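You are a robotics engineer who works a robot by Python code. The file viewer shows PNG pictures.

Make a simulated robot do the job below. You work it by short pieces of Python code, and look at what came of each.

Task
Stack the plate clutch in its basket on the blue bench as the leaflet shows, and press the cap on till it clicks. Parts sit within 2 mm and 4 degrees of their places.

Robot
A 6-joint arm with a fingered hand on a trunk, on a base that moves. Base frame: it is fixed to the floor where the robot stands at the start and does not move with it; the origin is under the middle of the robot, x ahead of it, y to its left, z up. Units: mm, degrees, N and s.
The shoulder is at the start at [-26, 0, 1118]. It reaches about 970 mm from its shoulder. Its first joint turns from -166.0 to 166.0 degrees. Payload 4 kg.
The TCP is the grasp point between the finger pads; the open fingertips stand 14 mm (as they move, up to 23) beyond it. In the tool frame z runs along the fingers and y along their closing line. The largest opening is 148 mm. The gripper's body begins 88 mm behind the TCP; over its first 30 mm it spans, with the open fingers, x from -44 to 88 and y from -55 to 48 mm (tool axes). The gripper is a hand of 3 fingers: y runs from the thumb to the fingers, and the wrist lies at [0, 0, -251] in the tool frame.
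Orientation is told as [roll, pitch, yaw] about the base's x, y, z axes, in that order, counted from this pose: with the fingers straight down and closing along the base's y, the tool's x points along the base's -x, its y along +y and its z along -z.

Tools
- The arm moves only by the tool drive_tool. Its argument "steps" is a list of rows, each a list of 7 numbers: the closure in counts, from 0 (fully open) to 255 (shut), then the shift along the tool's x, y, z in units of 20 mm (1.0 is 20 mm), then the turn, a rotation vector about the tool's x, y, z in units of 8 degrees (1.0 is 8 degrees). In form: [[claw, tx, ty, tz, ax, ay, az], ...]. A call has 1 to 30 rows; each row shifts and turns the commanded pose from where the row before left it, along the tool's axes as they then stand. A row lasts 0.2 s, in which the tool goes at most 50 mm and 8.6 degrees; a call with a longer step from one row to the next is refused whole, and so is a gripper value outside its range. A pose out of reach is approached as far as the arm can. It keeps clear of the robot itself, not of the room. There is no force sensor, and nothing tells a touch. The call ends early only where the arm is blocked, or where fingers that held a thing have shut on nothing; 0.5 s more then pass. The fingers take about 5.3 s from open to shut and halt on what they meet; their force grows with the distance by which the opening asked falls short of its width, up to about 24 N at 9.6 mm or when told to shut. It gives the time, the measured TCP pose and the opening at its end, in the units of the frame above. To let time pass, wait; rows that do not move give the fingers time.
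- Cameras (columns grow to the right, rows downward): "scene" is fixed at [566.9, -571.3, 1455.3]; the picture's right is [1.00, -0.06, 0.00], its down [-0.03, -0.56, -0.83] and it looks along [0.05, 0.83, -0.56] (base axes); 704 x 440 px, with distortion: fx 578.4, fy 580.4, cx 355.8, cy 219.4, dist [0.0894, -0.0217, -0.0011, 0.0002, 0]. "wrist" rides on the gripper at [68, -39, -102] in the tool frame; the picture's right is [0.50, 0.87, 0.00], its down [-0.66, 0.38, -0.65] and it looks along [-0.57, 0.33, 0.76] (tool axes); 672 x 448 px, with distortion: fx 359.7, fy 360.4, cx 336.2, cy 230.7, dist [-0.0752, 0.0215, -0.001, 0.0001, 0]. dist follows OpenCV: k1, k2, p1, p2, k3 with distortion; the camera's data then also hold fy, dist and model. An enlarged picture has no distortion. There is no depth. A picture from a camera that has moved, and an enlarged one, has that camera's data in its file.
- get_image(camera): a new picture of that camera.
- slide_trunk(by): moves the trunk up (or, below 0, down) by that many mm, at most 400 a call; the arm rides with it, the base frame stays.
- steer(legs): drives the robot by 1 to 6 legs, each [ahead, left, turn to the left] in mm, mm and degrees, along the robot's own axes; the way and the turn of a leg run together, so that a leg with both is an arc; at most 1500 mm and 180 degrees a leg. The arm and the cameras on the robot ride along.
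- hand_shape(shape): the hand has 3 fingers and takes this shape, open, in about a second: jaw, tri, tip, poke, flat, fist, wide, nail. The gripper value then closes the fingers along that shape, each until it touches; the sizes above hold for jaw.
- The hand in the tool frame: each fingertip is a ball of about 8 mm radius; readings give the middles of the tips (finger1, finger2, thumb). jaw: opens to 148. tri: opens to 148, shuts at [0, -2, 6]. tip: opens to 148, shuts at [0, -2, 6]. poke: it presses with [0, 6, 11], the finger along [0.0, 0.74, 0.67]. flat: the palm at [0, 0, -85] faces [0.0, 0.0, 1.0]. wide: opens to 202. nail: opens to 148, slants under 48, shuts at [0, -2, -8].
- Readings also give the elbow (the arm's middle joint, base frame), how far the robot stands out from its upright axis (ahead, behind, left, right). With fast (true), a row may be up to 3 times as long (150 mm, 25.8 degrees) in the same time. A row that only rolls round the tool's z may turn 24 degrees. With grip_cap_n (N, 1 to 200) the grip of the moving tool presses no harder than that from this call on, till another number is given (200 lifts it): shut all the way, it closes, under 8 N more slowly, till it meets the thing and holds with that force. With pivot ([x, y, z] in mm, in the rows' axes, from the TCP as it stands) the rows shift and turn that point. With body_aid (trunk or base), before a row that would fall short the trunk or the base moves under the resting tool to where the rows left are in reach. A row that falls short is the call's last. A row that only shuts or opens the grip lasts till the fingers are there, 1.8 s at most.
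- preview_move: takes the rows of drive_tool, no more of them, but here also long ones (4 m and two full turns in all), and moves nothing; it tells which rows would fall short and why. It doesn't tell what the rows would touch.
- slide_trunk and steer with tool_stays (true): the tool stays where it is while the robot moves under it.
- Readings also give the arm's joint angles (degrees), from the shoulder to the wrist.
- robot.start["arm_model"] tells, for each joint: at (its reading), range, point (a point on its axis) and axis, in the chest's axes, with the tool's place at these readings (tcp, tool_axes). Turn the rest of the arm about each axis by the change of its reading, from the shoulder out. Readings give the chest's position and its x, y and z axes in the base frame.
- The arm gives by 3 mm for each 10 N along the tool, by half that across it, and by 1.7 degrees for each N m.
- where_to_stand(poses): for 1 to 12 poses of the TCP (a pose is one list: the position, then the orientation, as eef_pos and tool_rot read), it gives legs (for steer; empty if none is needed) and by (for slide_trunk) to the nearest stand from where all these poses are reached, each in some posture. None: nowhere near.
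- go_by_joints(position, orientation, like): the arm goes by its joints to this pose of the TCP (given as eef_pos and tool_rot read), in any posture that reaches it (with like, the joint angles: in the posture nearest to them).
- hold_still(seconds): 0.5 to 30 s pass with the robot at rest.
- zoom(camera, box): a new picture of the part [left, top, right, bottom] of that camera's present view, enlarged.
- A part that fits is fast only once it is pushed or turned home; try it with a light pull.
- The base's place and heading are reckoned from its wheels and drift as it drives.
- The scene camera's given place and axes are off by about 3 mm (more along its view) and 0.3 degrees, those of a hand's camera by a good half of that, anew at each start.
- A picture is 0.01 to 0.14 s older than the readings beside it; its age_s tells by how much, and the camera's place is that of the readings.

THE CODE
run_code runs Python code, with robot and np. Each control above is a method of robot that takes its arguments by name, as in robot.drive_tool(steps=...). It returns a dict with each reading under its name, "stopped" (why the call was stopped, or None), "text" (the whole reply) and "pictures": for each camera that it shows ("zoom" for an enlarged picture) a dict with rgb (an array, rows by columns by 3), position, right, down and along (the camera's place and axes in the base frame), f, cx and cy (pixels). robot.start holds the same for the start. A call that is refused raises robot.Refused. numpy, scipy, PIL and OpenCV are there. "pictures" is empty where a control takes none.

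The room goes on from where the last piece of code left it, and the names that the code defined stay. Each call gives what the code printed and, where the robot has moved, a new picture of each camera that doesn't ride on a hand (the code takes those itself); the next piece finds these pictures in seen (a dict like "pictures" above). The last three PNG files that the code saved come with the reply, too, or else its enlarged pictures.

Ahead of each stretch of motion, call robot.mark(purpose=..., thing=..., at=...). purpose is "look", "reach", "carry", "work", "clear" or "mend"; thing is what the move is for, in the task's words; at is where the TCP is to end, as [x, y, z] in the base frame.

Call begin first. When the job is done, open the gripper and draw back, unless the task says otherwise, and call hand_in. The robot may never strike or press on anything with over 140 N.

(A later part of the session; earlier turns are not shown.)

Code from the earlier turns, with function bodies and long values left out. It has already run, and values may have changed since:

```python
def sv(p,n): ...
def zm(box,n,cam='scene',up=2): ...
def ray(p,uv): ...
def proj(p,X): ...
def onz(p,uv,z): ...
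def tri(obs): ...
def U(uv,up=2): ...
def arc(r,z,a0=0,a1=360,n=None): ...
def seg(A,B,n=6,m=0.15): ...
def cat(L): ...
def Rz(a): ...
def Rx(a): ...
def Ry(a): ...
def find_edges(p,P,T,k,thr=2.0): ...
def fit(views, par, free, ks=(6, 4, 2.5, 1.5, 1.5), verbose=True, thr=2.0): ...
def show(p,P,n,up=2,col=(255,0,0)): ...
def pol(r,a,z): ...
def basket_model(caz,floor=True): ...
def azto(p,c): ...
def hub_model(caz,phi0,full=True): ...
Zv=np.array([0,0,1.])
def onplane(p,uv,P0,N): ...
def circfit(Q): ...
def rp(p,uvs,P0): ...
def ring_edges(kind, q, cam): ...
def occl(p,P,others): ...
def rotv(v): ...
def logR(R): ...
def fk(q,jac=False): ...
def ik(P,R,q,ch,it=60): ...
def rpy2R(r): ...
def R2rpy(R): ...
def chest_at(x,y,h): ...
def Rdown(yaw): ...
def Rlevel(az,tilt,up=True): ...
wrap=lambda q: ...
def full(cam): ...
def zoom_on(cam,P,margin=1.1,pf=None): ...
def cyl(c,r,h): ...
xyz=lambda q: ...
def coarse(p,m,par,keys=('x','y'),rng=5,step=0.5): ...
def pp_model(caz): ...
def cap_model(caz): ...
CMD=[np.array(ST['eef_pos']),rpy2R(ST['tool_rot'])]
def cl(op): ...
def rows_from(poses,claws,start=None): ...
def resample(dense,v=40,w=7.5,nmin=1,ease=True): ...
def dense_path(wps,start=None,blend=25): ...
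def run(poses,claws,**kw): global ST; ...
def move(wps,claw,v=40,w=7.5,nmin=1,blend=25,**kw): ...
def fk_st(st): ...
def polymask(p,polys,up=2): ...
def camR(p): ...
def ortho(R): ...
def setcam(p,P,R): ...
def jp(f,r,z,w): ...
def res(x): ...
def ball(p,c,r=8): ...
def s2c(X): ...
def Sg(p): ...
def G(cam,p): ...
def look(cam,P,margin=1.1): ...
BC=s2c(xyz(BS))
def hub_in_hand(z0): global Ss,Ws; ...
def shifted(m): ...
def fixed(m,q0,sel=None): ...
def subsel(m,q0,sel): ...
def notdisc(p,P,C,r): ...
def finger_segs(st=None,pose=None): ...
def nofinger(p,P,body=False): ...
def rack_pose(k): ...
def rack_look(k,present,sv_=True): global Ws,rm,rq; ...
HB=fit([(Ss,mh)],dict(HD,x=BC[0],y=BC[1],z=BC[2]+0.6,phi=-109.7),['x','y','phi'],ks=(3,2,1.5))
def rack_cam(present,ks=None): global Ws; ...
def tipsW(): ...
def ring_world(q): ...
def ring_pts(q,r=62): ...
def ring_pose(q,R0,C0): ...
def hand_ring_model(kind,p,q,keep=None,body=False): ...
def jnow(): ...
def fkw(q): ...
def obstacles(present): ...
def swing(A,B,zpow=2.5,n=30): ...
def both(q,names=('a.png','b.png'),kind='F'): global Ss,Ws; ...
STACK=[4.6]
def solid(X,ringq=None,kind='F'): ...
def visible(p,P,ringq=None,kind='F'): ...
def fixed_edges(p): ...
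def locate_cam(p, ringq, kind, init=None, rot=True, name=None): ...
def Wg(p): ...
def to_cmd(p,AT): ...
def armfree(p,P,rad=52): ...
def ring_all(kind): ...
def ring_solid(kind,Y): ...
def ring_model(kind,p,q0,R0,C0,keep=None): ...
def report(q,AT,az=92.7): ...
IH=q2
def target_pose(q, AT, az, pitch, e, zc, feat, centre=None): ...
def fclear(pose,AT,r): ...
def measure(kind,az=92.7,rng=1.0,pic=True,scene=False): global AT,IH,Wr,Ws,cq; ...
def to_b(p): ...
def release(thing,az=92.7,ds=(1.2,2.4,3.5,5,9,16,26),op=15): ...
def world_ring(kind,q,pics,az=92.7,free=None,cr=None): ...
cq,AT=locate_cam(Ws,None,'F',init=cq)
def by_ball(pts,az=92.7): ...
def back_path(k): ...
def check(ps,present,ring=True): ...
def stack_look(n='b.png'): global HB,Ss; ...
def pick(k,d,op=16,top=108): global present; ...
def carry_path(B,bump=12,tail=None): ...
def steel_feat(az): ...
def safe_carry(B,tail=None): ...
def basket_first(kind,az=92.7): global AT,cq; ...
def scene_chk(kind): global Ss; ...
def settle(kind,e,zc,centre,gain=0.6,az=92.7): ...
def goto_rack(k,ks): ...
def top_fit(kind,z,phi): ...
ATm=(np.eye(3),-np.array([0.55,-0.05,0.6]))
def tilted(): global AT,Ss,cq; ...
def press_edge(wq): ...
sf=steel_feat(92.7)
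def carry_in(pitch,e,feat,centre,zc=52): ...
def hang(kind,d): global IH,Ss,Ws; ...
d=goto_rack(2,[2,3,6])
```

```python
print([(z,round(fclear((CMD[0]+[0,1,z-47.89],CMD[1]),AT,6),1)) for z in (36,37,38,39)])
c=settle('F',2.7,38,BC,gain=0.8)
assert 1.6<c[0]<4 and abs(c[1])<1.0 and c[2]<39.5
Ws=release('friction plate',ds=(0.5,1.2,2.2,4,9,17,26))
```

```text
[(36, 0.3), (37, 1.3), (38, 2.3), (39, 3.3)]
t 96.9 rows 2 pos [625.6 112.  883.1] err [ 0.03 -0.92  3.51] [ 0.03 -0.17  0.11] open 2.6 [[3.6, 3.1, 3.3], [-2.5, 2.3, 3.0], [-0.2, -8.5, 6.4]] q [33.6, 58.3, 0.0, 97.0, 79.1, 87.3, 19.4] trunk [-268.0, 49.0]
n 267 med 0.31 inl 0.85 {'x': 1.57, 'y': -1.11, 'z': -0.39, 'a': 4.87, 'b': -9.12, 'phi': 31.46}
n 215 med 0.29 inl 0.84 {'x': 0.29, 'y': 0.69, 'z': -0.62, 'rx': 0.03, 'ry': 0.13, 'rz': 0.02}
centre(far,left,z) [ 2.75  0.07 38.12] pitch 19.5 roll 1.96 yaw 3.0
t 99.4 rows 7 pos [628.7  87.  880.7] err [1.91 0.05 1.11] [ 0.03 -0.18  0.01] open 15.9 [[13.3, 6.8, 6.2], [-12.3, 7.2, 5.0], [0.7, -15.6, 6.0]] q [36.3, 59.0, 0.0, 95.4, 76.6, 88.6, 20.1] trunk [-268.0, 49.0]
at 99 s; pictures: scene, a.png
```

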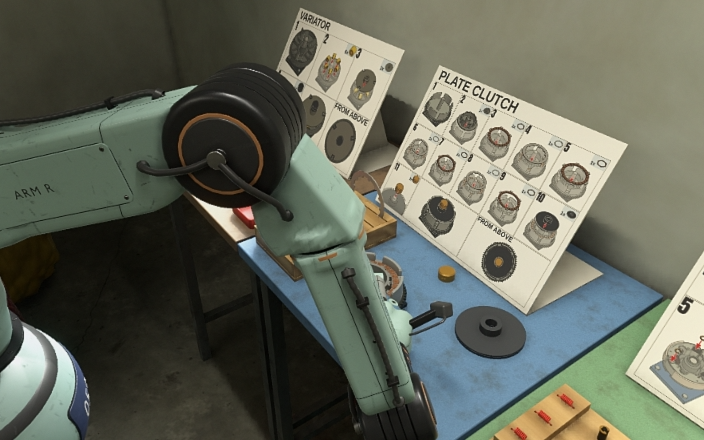

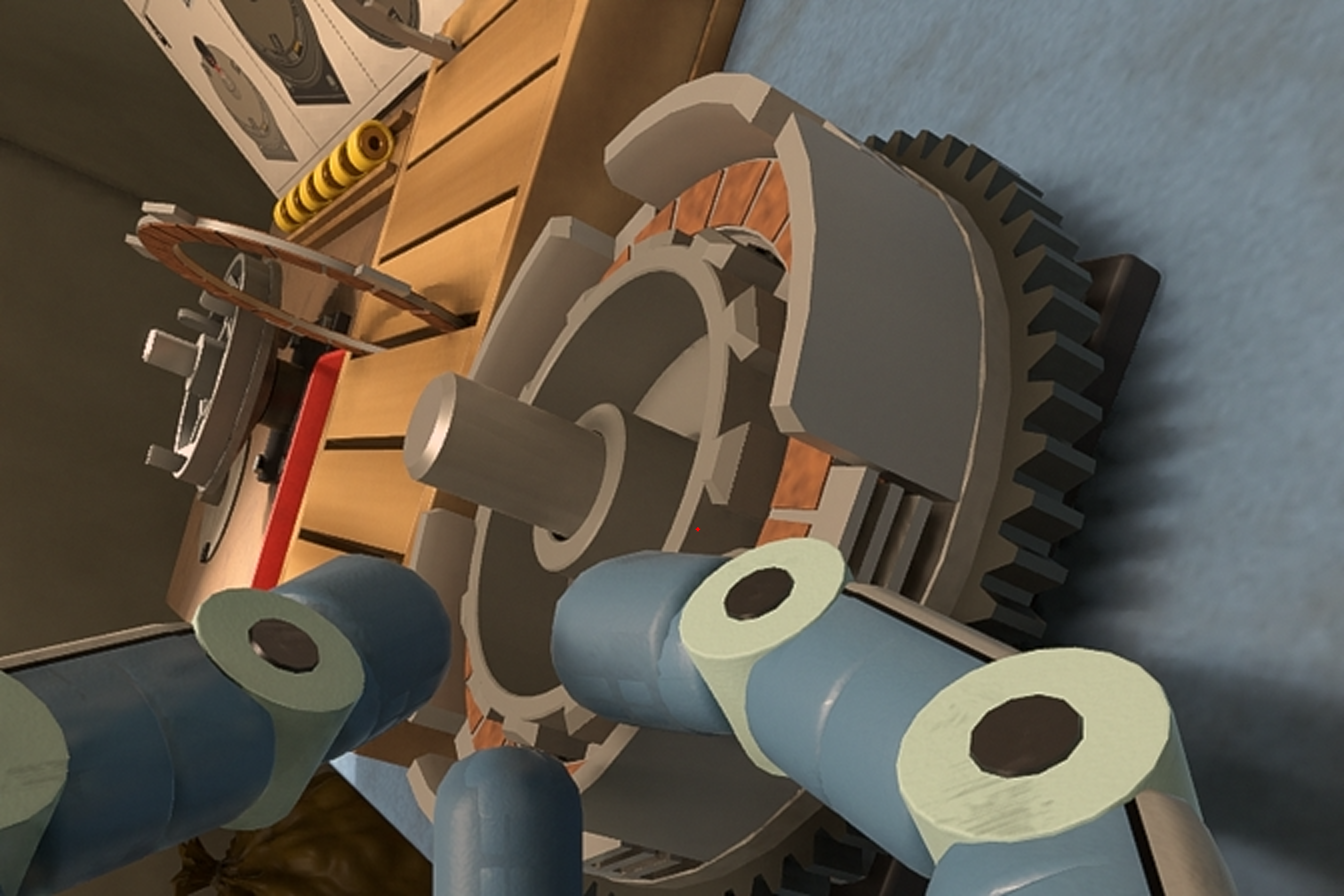

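```python
d=goto_rack(6,[3,6]);top_fit('F',15.4,30);STACK[0]=16.8
```

```text
clear [[12, 23, 33, 39, 40, 41, 43, 48, 56, 70, 71, 61, 56, 46, 34, 25, 18, 14, 13]] max dq [3.91 2.34 3.7  5.64 2.23 1.19]
t 103.6 rows 19 pos [646.1 393.8 942.8] err [-0.33 -0.63  2.71] [-0.01 -0.36  0.11] open 16.5 [[13.4, 8.2, 5.8], [-12.3, 7.2, 5.0], [0.7, -15.6, 6.0]] q [-16.6, 49.7, 0.0, 54.9, -2.7, 67.4, 9.9] trunk [-268.0, 49.0]
n 266 med 0.38 inl 0.77 {'x': -0.21, 'y': -1.98, 'z': 0.35}
rack offset [-0.21 -1.98  0.35] -1.243628203239441 -1.553037601319316
n 150 med 0.21 inl 0.95 {'x': 622.97, 'y': 160.96, 'phi': -110.3}
n 182 med 0.27 inl 0.83 {'x': 0.53, 'y': -0.1, 'a': -0.0, 'b': -0.19, 'phi': 30.23}
at 104 s; pictures: scene, a.png, b.png
```

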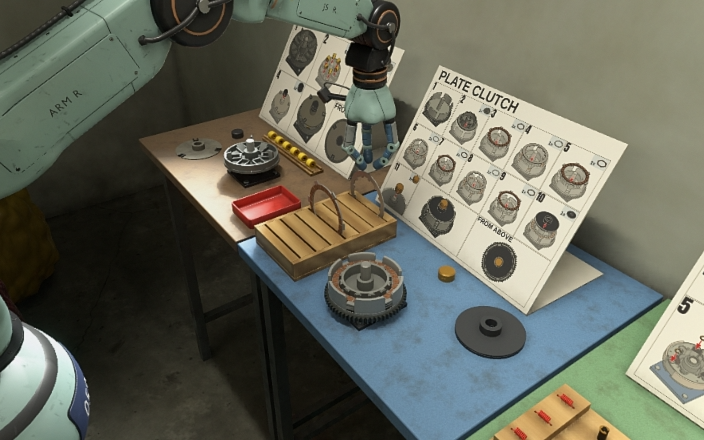

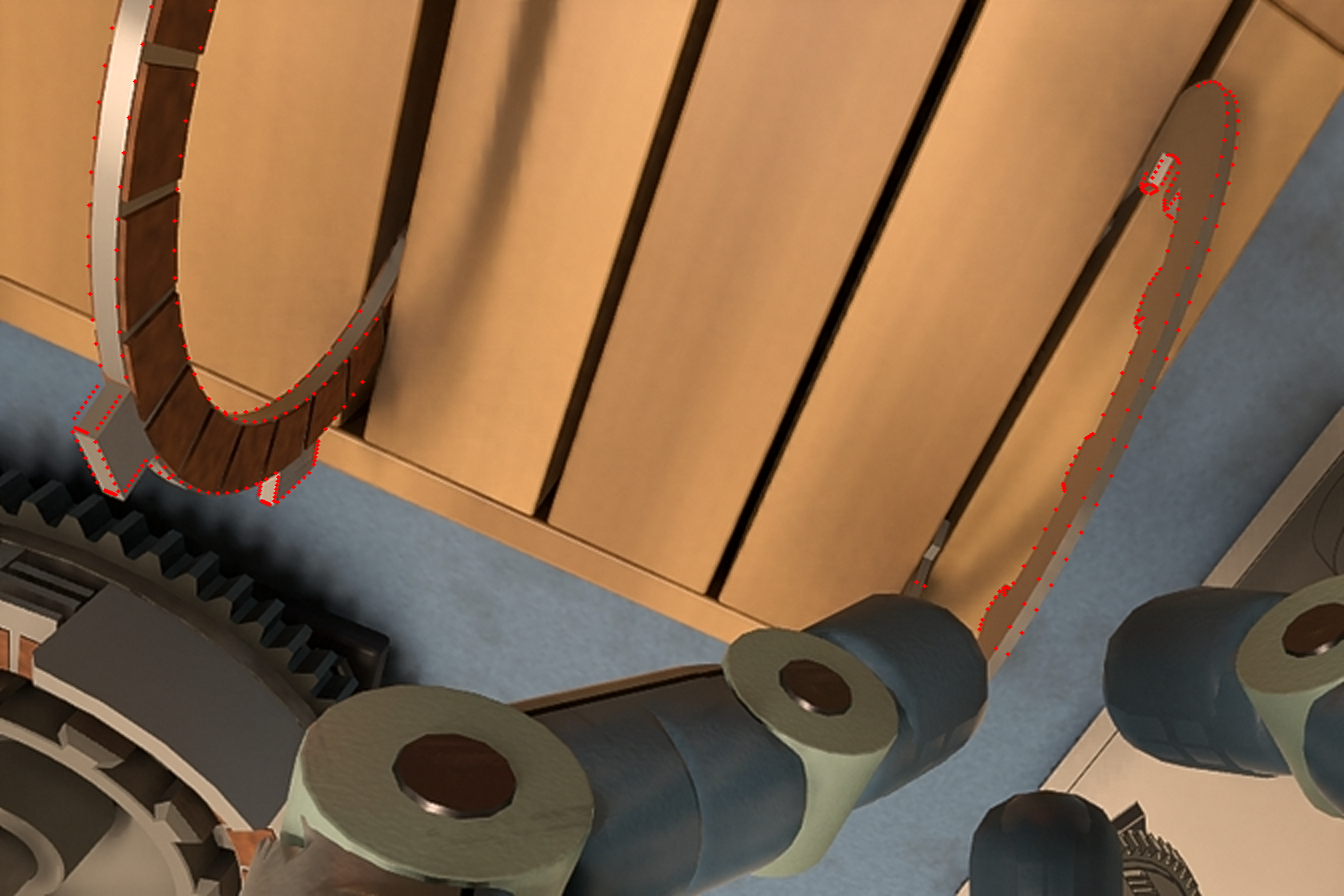

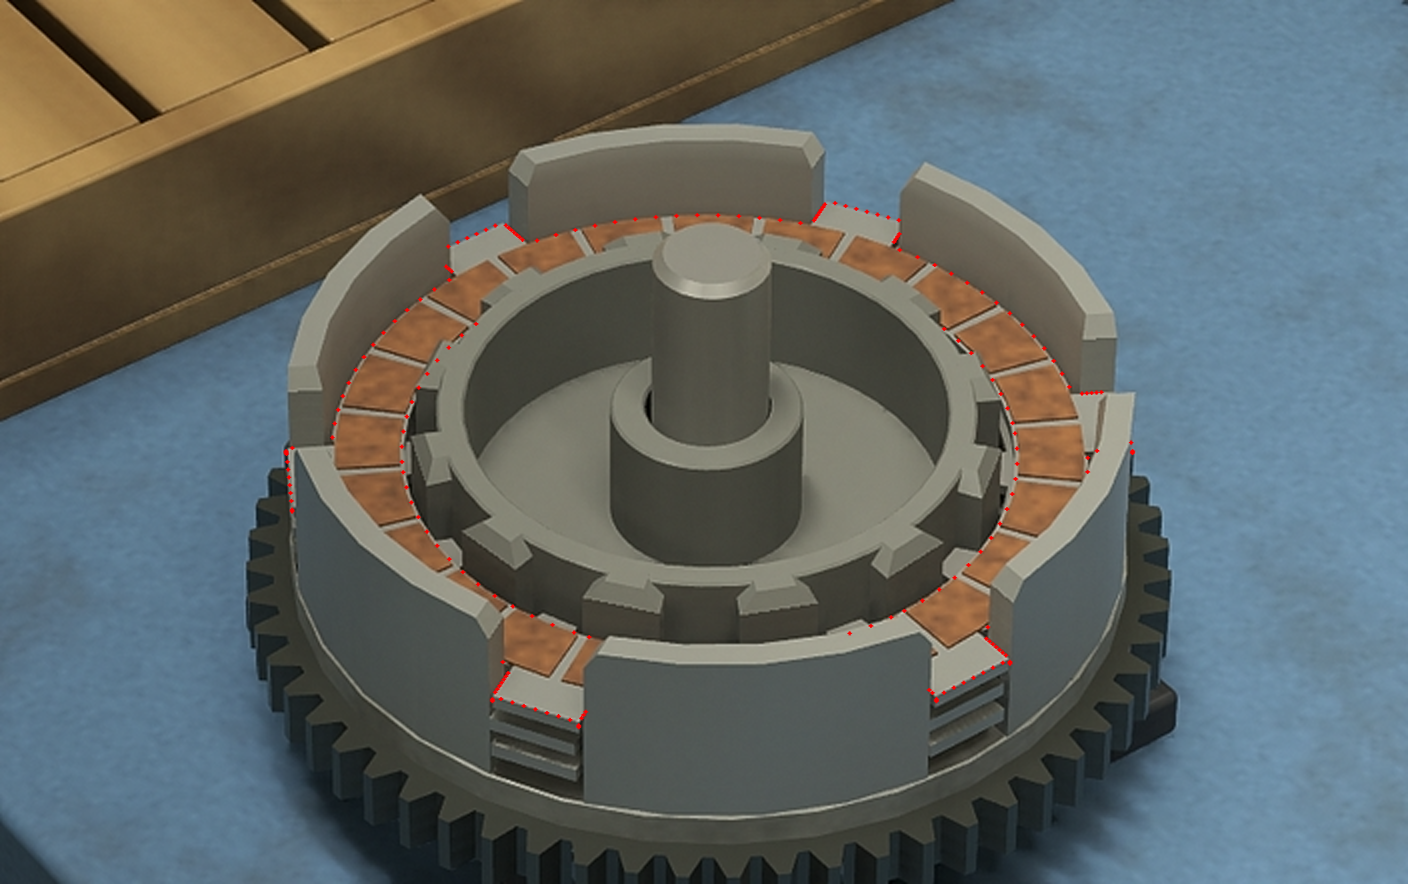

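```python
pick(6,d+Zv*0.1,op=16,top=120);hang('S',d)
IH['b']-=2.0
HC=np.r_[HB['x'],HB['y'],BC[2]];sf=steel_feat(92.7)
ATm=(np.eye(3),-np.array([0.5,0.4,0.1]))
carry_in(18.3,2.7,sf,HC,zc=50)
basket_first('S');scene_chk('S')
```

```text
t 106.5 rows 7 pos [643.6 393.3 915.8] err [-1.15 -1.42  1.46] [-0.01 -0.36  0.01] open 0.5 [[4.7, 4.2, 5.6], [-5.3, 3.7, 4.9], [0.5, -8.1, 4.9]] q [-16.6, 51.2, 0.0, 56.4, -2.8, 64.4, 10.1] trunk [-268.0, 49.0]
t 108.2 rows 6 pos [ 646.   394.4 1036.6] err [ 1.25 -0.32  2.26] [ 0.05 -0.44  0.02] open 0.5 [[4.7, 4.2, 5.6], [-5.3, 3.7, 4.9], [0.5, -8.1, 4.9]] q [-17.0, 45.5, 0.0, 47.2, -2.6, 79.2, 9.8] trunk [-268.0, 49.0]
n 367 med 0.17 inl 0.94 {'x': 2.97, 'z': -2.43, 'a': -0.81, 'b': -0.63, 'phi': -6.01}
n 286 med 0.14 inl 0.96 {'x': 1.12, 'y': -1.16, 'z': -1.82, 'a': -0.68, 'b': 0.07, 'phi': -6.44}
clear [[84, 73, 58, 45, 34, 27, 25, 26, 28, 32, 35, 38, 41, 46, 51, 51, 35, 29], [69, 73, 78, 84, 89, 94, 100, 107, 115, 126, 113, 100, 87, 72, 59, 47, 38, 36]] max dq [3.36 2.73 4.14 5.48 0.7  2.  ]
t 112.7 rows 20 pos [626.8 111.9 894.7] err [ 1.3  -0.2   1.42] [ 0.17 -0.25  0.1 ] open 0.5 [[4.7, 4.2, 5.6], [-5.3, 3.7, 4.9], [0.5, -8.1, 4.9]] q [33.3, 52.7, 0.0, 100.5, 77.7, 81.9, 18.1] trunk [-268.0, 49.0]
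n 206 med 0.32 inl 0.88 {'x': -0.11, 'y': 0.01, 'z': -1.06, 'rx': -0.18, 'ry': -0.05, 'rz': -0.01}
n 270 med 0.14 inl 0.99 {'x': 1.24, 'y': -1.25, 'z': -1.7, 'a': -0.91, 'b': -2.3, 'phi': -6.22}
n 209 med 0.31 inl 0.87 {'x': -0.12, 'y': 0.04, 'z': -1.02, 'rx': -0.08, 'ry': -0.01, 'rz': -0.01}
centre(far,left,z) [ 2.97 -0.09 50.96] pitch 18.59 roll -0.24 yaw 24.9
at 113 s; pictures: scene, a.png, b.png
```

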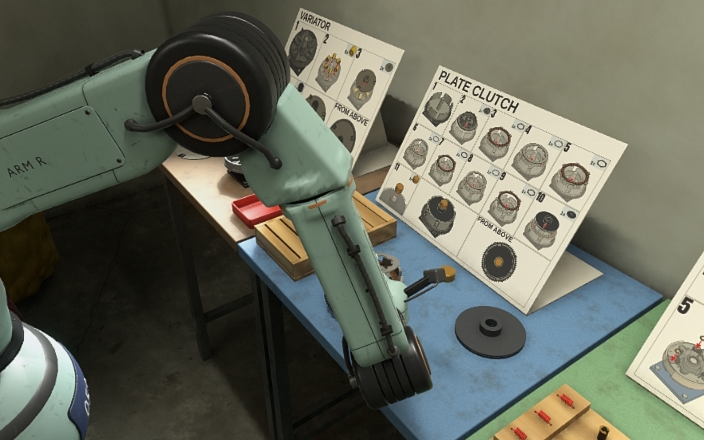

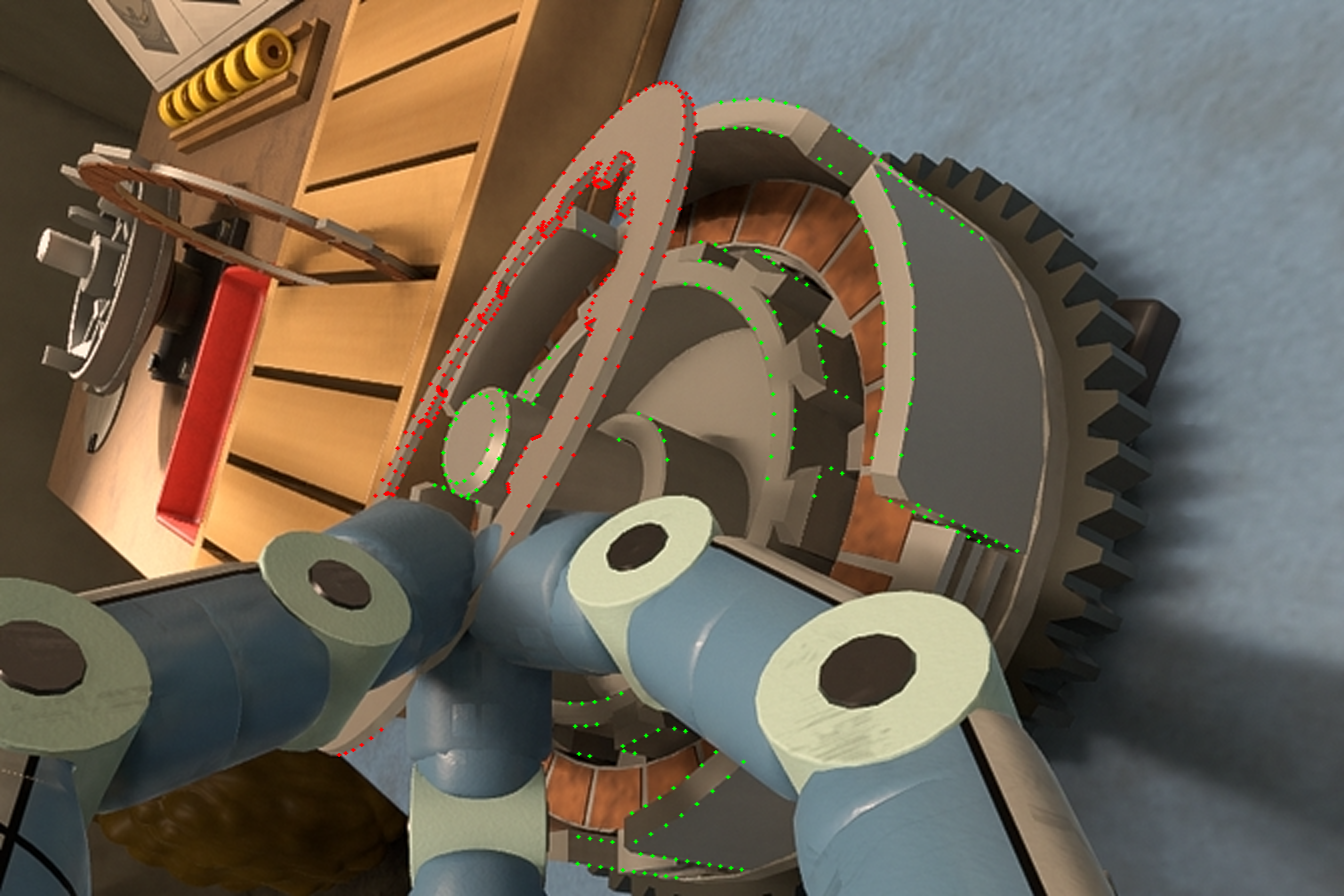

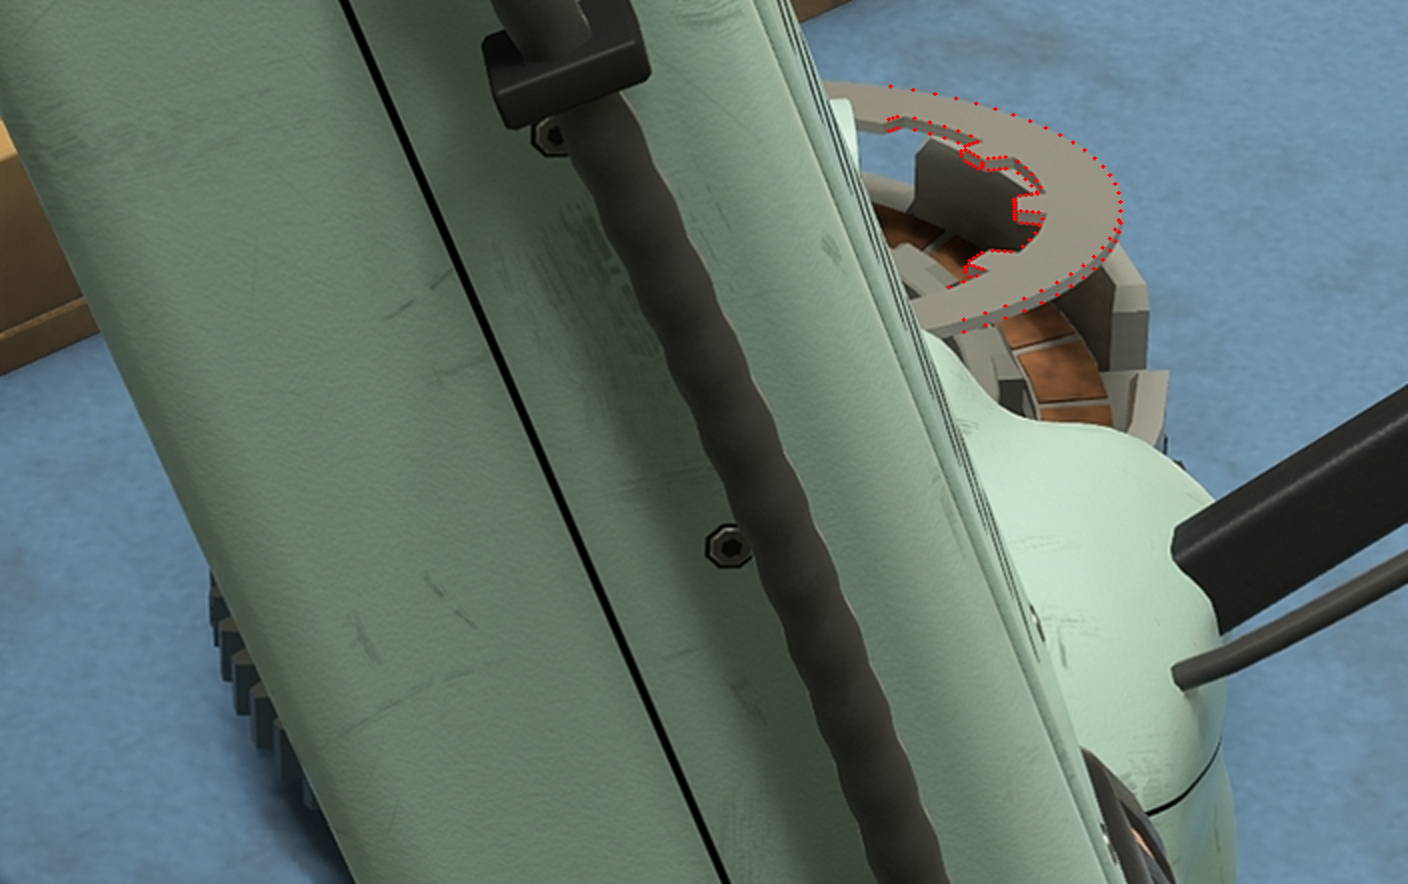

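```python
print(fclear((CMD[0]+[0,0,35.6-50.96],CMD[1]),AT,6))
c=settle('S',2.8,35.6,HC)
assert 1.6<c[0]<4.6 and abs(c[1])<1.2 and c[2]<37
Ws=release('steel plate',ds=(0.3,0.8,1.6,3.5,8,16,26))
```

```text
2.44631422310092
t 113.5 rows 2 pos [625.  111.7 879.5] err [-0.18 -0.38  1.58] [ 0.17 -0.25  0.1 ] open 0.5 [[4.7, 4.2, 5.6], [-5.3, 3.7, 4.9], [0.5, -8.1, 4.9]] q [33.2, 54.8, 0.0, 99.6, 78.0, 81.6, 16.9] trunk [-268.0, 49.0]
n 222 med 0.14 inl 0.96 {'x': 1.2, 'y': -1.28, 'z': -1.68, 'a': -0.93, 'b': -2.32, 'phi': -6.27}
n 246 med 0.25 inl 0.86 {'x': 0.26, 'y': -0.01, 'z': -0.59, 'rx': -0.07, 'ry': -0.01, 'rz': -0.08}
centre(far,left,z) [ 3.08  0.64 35.16] pitch 18.61 roll -0.23 yaw 24.92
t 116.0 rows 7 pos [625.2  85.8 878.9] err [-1.21 -0.31  0.98] [ 0.27 -0.05 -0.  ] open 13.8 [[12.8, 6.8, 6.3], [-13.2, 8.7, 6.3], [0.1, -16.2, 5.9]] q [36.2, 55.4, 0.0, 98.4, 75.3, 83.0, 17.2] trunk [-268.0, 49.0]
at 116 s; pictures: scene, a.png
```

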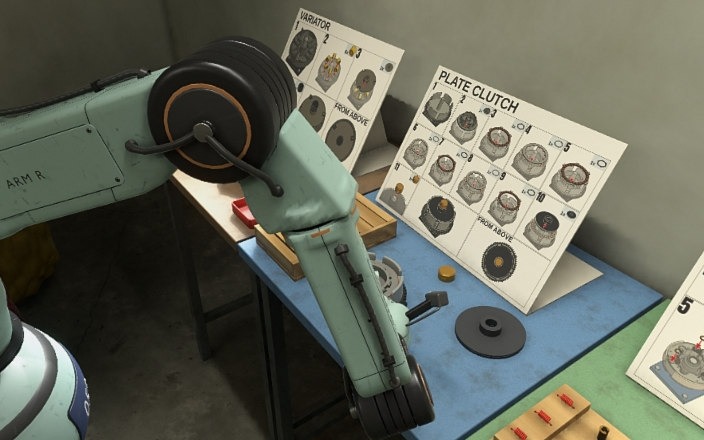

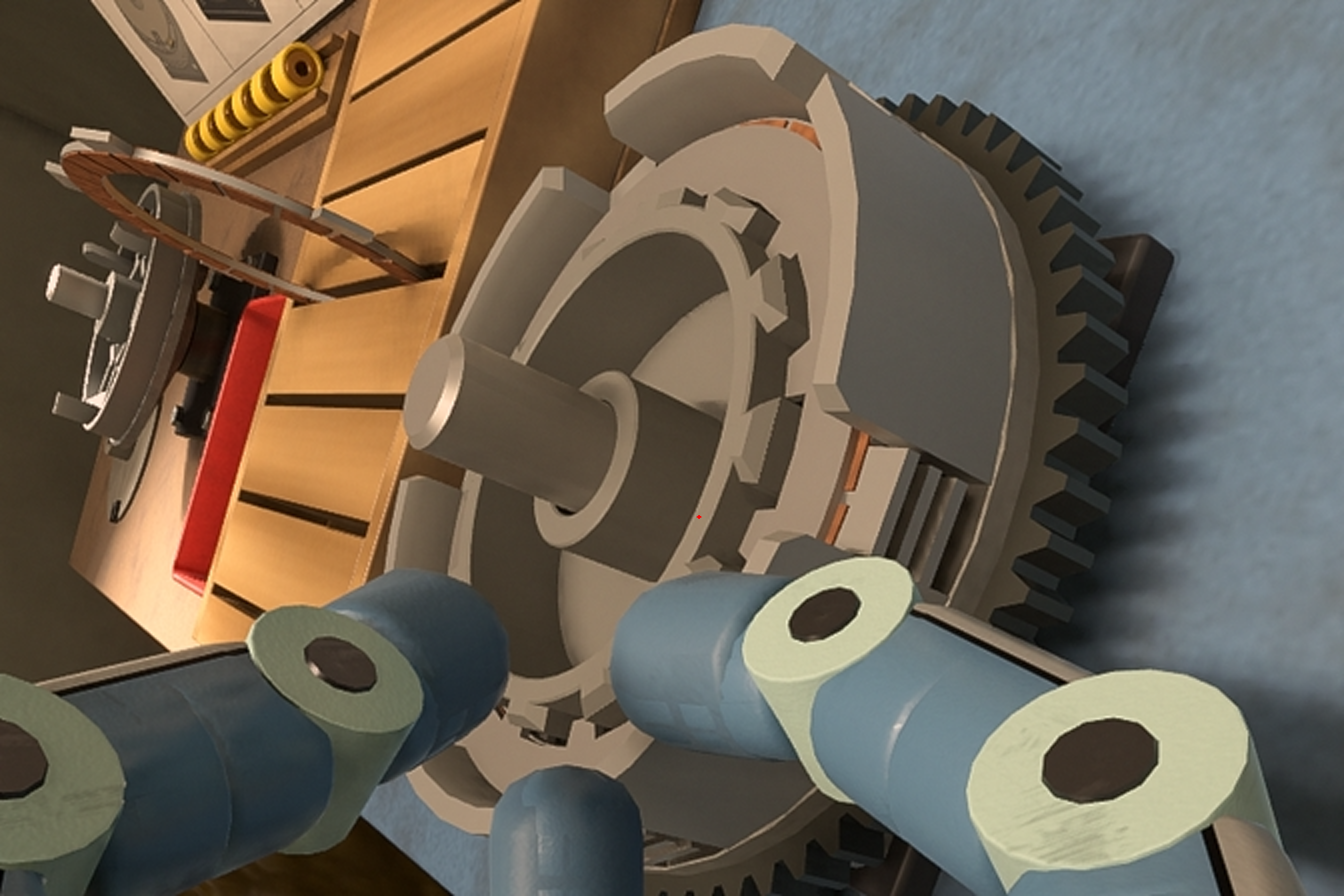

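```python
d=goto_rack(3,[3]);top_fit('S',17.5,sf);STACK[0]=18.3
```

```text
clear [[11, 21, 32, 41, 44, 45, 49, 52, 58, 67, 63, 49, 37, 27, 20, 13, 9, 7]] max dq [4.31 2.61 1.47 6.32 2.42 1.41]
t 120.0 rows 18 pos [566.3 340.5 944.1] err [ 0.78 -2.08  0.84] [ 0.16 -0.25  0.01] open 19.9 [[14.6, 8.4, 5.9], [-14.8, 9.2, 5.7], [-0.4, -17.9, 4.7]] q [-17.9, 34.0, 0.0, 85.4, -3.1, 52.7, 12.2] trunk [-268.0, 49.0]
n 144 med 0.46 inl 0.62 {'x': -0.57, 'y': -1.86, 'z': 0.78}
rack offset [-0.57 -1.86  0.78] -1.4849787704826491 -1.2533666141635447
n 163 med 0.22 inl 0.91 {'x': 622.96, 'y': 160.97, 'phi': -110.29}
n 182 med 0.21 inl 0.9 {'x': 0.12, 'y': -1.28, 'a': 0.05, 'b': -0.28, 'phi': -7.42}
at 120 s; pictures: scene, a.png, b.png
```

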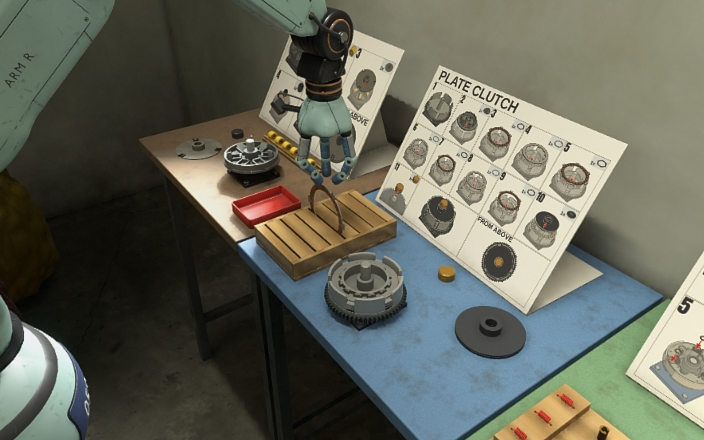

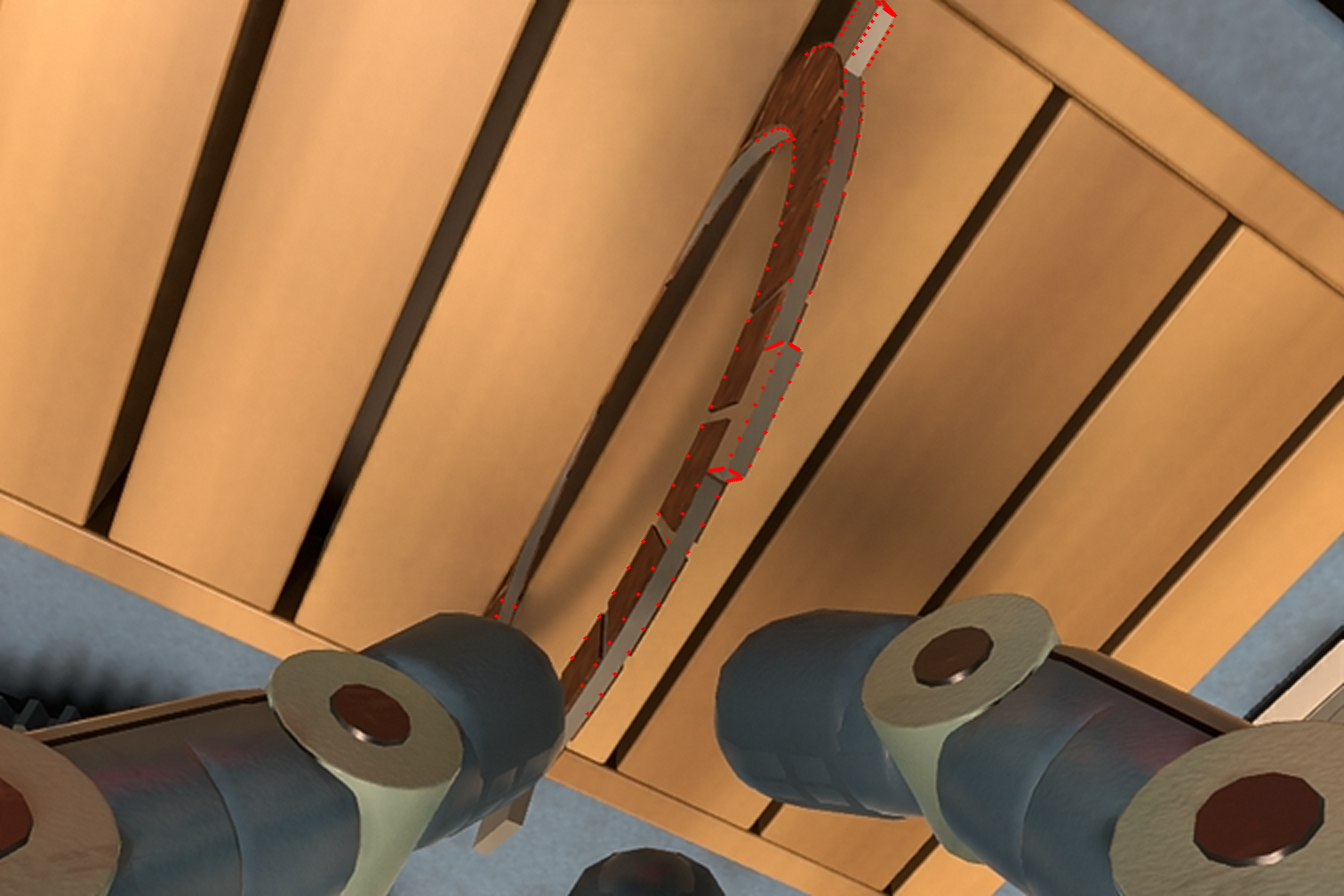

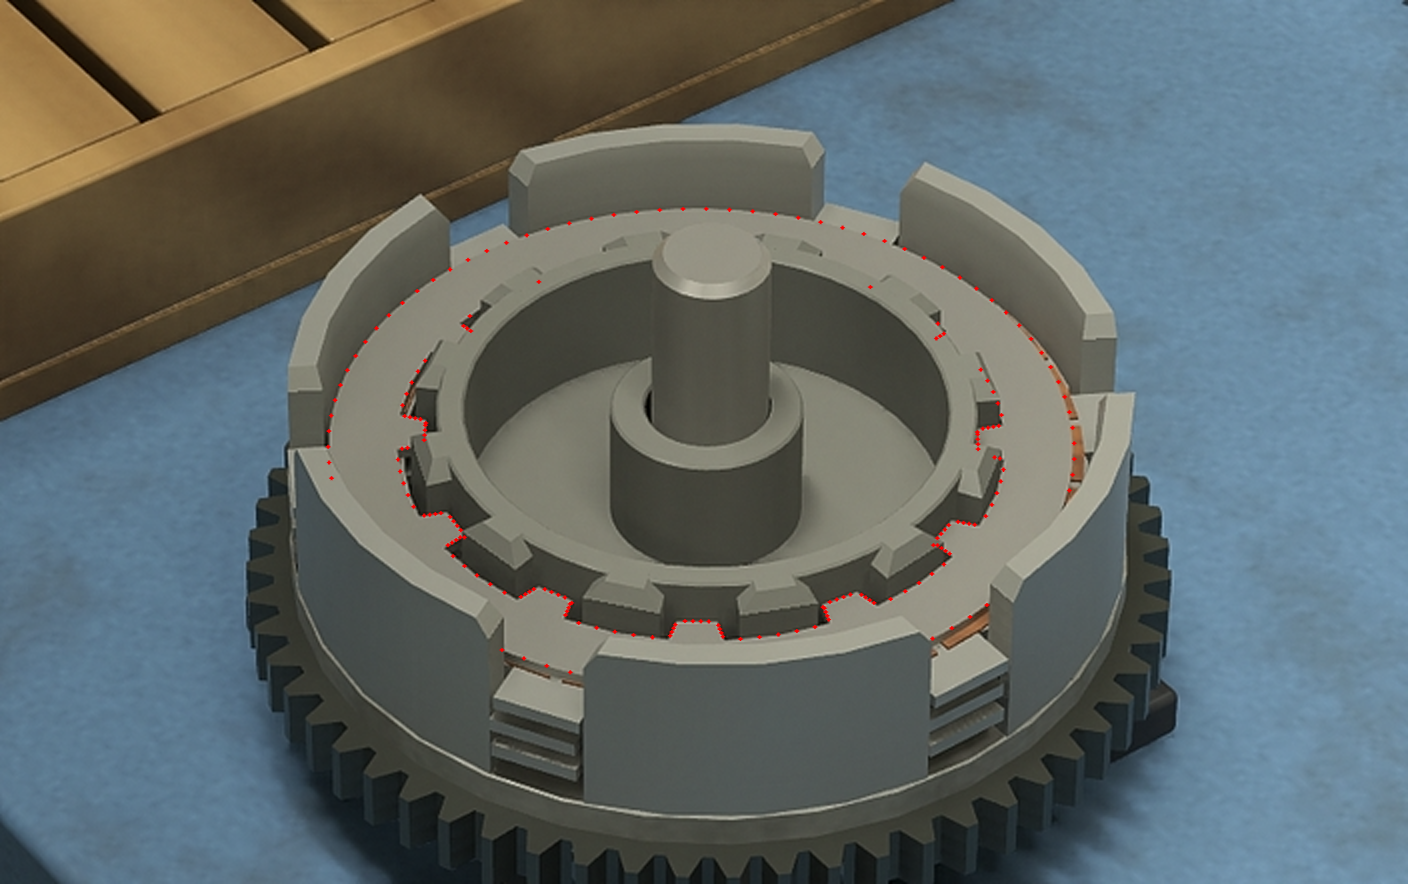

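```python
d=np.array([0.0,-2.0,0.6])
pick(3,d,op=19,top=104);hang('F',d)
IH['b']-=3.6;IH['a']+=1.2;IH['phi']+=0.6
carry_in(18,2.3,30,BC,zc=53)
basket_first('F');scene_chk('F')
```

```text
t 122.5 rows 7 pos [564.6 341.1 918.1] err [ 0.56 -1.75  0.44] [ 0.25 -0.2  -0.19] open 3.6 [[3.3, 3.6, 2.5], [-3.0, 3.7, 4.0], [-0.1, -9.0, 4.9]] q [-17.9, 36.0, 0.0, 86.4, -3.2, 49.7, 12.5] trunk [-268.0, 49.0]
t 124.2 rows 6 pos [ 563.2  341.7 1022.3] err [-0.84 -1.15  0.64] [ 0.25 -0.2  -0.19] open 4.0 [[2.3, 2.9, 3.0], [-3.0, 3.7, 4.0], [-0.1, -9.0, 4.9]] q [-18.4, 28.3, 0.0, 81.7, -2.8, 62.1, 12.3] trunk [-268.0, 49.0]
n 381 med 0.33 inl 0.82 {'x': 3.16, 'z': 1.38, 'a': 0.18, 'b': -5.66, 'phi': 28.84}
n 303 med 0.33 inl 0.76 {'x': 1.57, 'y': 1.44, 'z': -0.44, 'a': 0.6, 'b': -5.09, 'phi': 28.79}
clear [[72, 75, 78, 81, 85, 88, 91, 94, 96, 98, 99, 99, 96, 91, 83, 73, 60, 46, 41], [142, 142, 142, 141, 141, 142, 143, 137, 127, 117, 108, 98, 88, 77, 67, 57, 45, 38, 33]] max dq [3.67 3.06 1.79 5.84 2.39 0.92]
t 128.8 rows 21 pos [625.8 111.9 894.1] err [0.54 0.07 0.03] [ 0.23 -0.45  0.21] open 4.3 [[2.3, 2.9, 3.0], [-4.2, 3.8, 4.4], [-0.1, -9.0, 4.9]] q [33.6, 57.6, 0.0, 96.0, 77.7, 89.3, 20.0] trunk [-268.0, 49.0]
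n 200 med 0.33 inl 0.82 {'x': 0.48, 'y': -0.79, 'z': 0.53, 'rx': -0.12, 'ry': 0.4, 'rz': -0.1}
n 289 med 0.25 inl 0.78 {'x': 1.81, 'y': 1.49, 'z': -0.26, 'a': -0.04, 'b': -8.76, 'phi': 28.68}
n 196 med 0.3 inl 0.82 {'x': 0.5, 'y': -0.79, 'z': 0.47, 'rx': -0.19, 'ry': 0.35, 'rz': -0.14}
centre(far,left,z) [ 3.18  0.31 52.8 ] pitch 17.91 roll -1.44 yaw 2.07
at 129 s; pictures: scene, a.png, b.png
```

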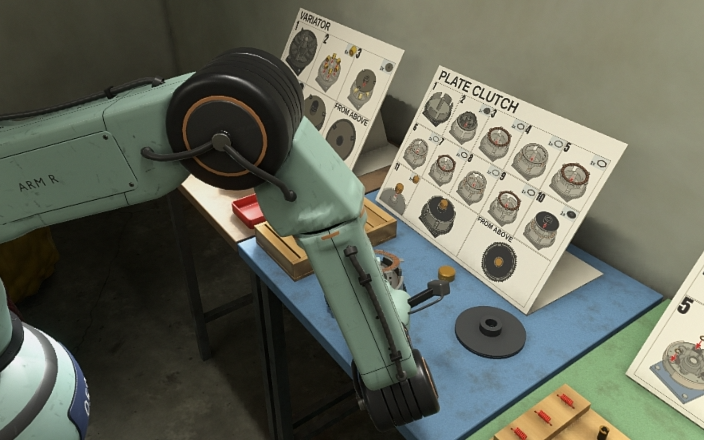

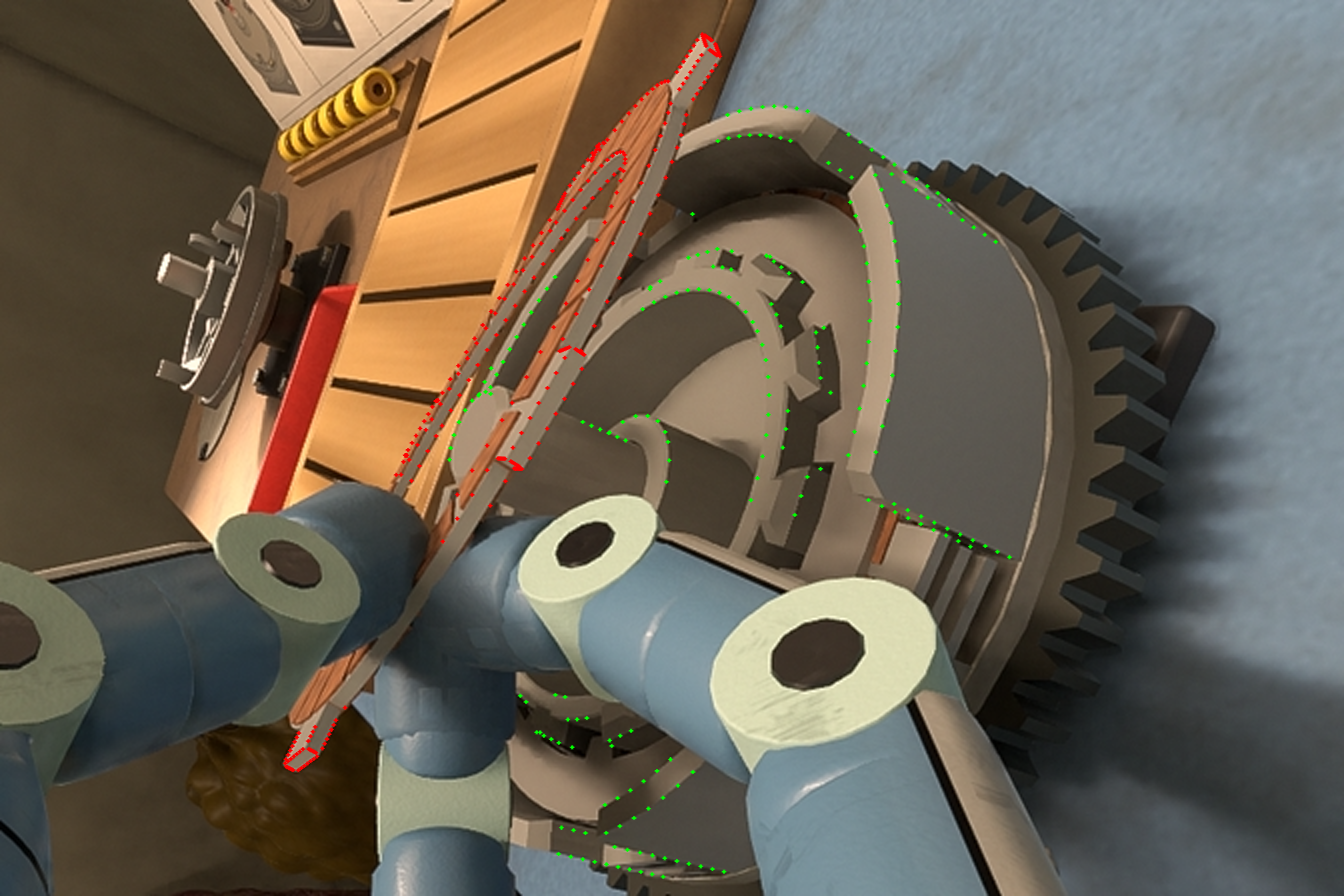

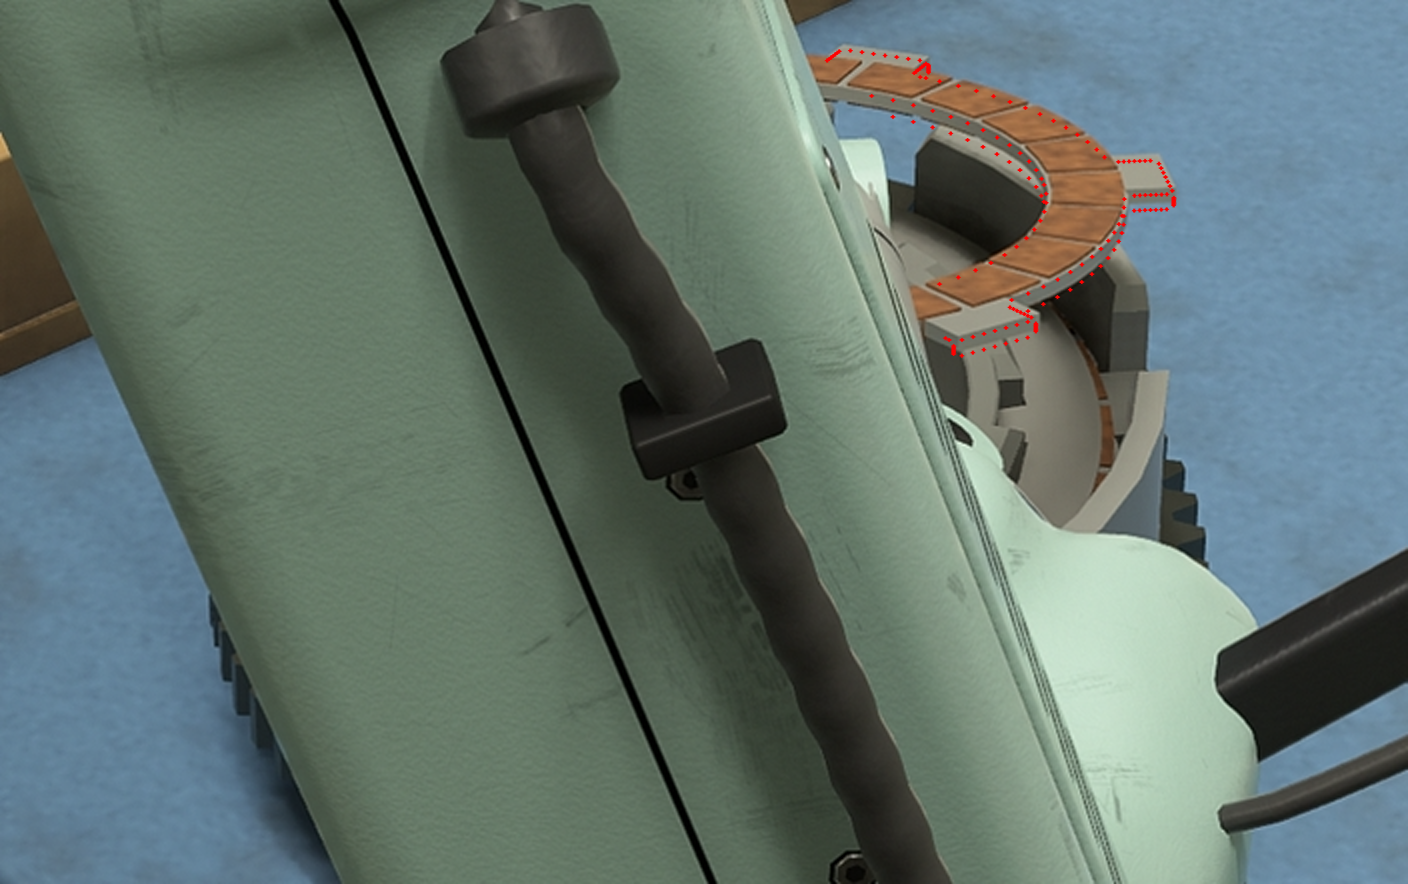

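```python
measure('F',pic=False)
run([target_pose(IH,ATm,92.7,18,2.3,z,30) for z in (50,46)],255)
measure('F');scene_chk('F')
```

```text
n 288 med 0.26 inl 0.78 {'x': 1.83, 'y': 1.45, 'z': -0.24, 'a': -0.05, 'b': -8.76, 'phi': 28.71}
n 205 med 0.33 inl 0.81 {'x': 0.48, 'y': -0.82, 'z': 0.52, 'rx': -0.19, 'ry': 0.37, 'rz': -0.1}
centre(far,left,z) [ 3.19  0.34 52.78] pitch 17.9 roll -1.43 yaw 2.05
t 129.4 rows 2 pos [626.1 112.  887.4] err [ 0.13 -0.08  0.62] [-0.05 -0.16  0.17] open 4.3 [[2.3, 2.9, 3.0], [-4.2, 3.8, 4.4], [-0.1, -9.0, 4.9]] q [33.5, 58.6, 0.0, 94.8, 77.1, 89.3, 18.7] trunk [-268.0, 49.0]
n 271 med 0.22 inl 0.82 {'x': 1.81, 'y': 1.48, 'z': -0.3, 'a': -0.06, 'b': -9.02, 'phi': 28.71}
n 184 med 0.27 inl 0.82 {'x': 0.76, 'y': 0.04, 'z': -0.02, 'rx': 0.09, 'ry': 0.05, 'rz': -0.03}
centre(far,left,z) [ 2.64  0.23 45.84] pitch 18.35 roll 0.04 yaw 2.72
at 129 s; pictures: scene, a.png, b.png
```

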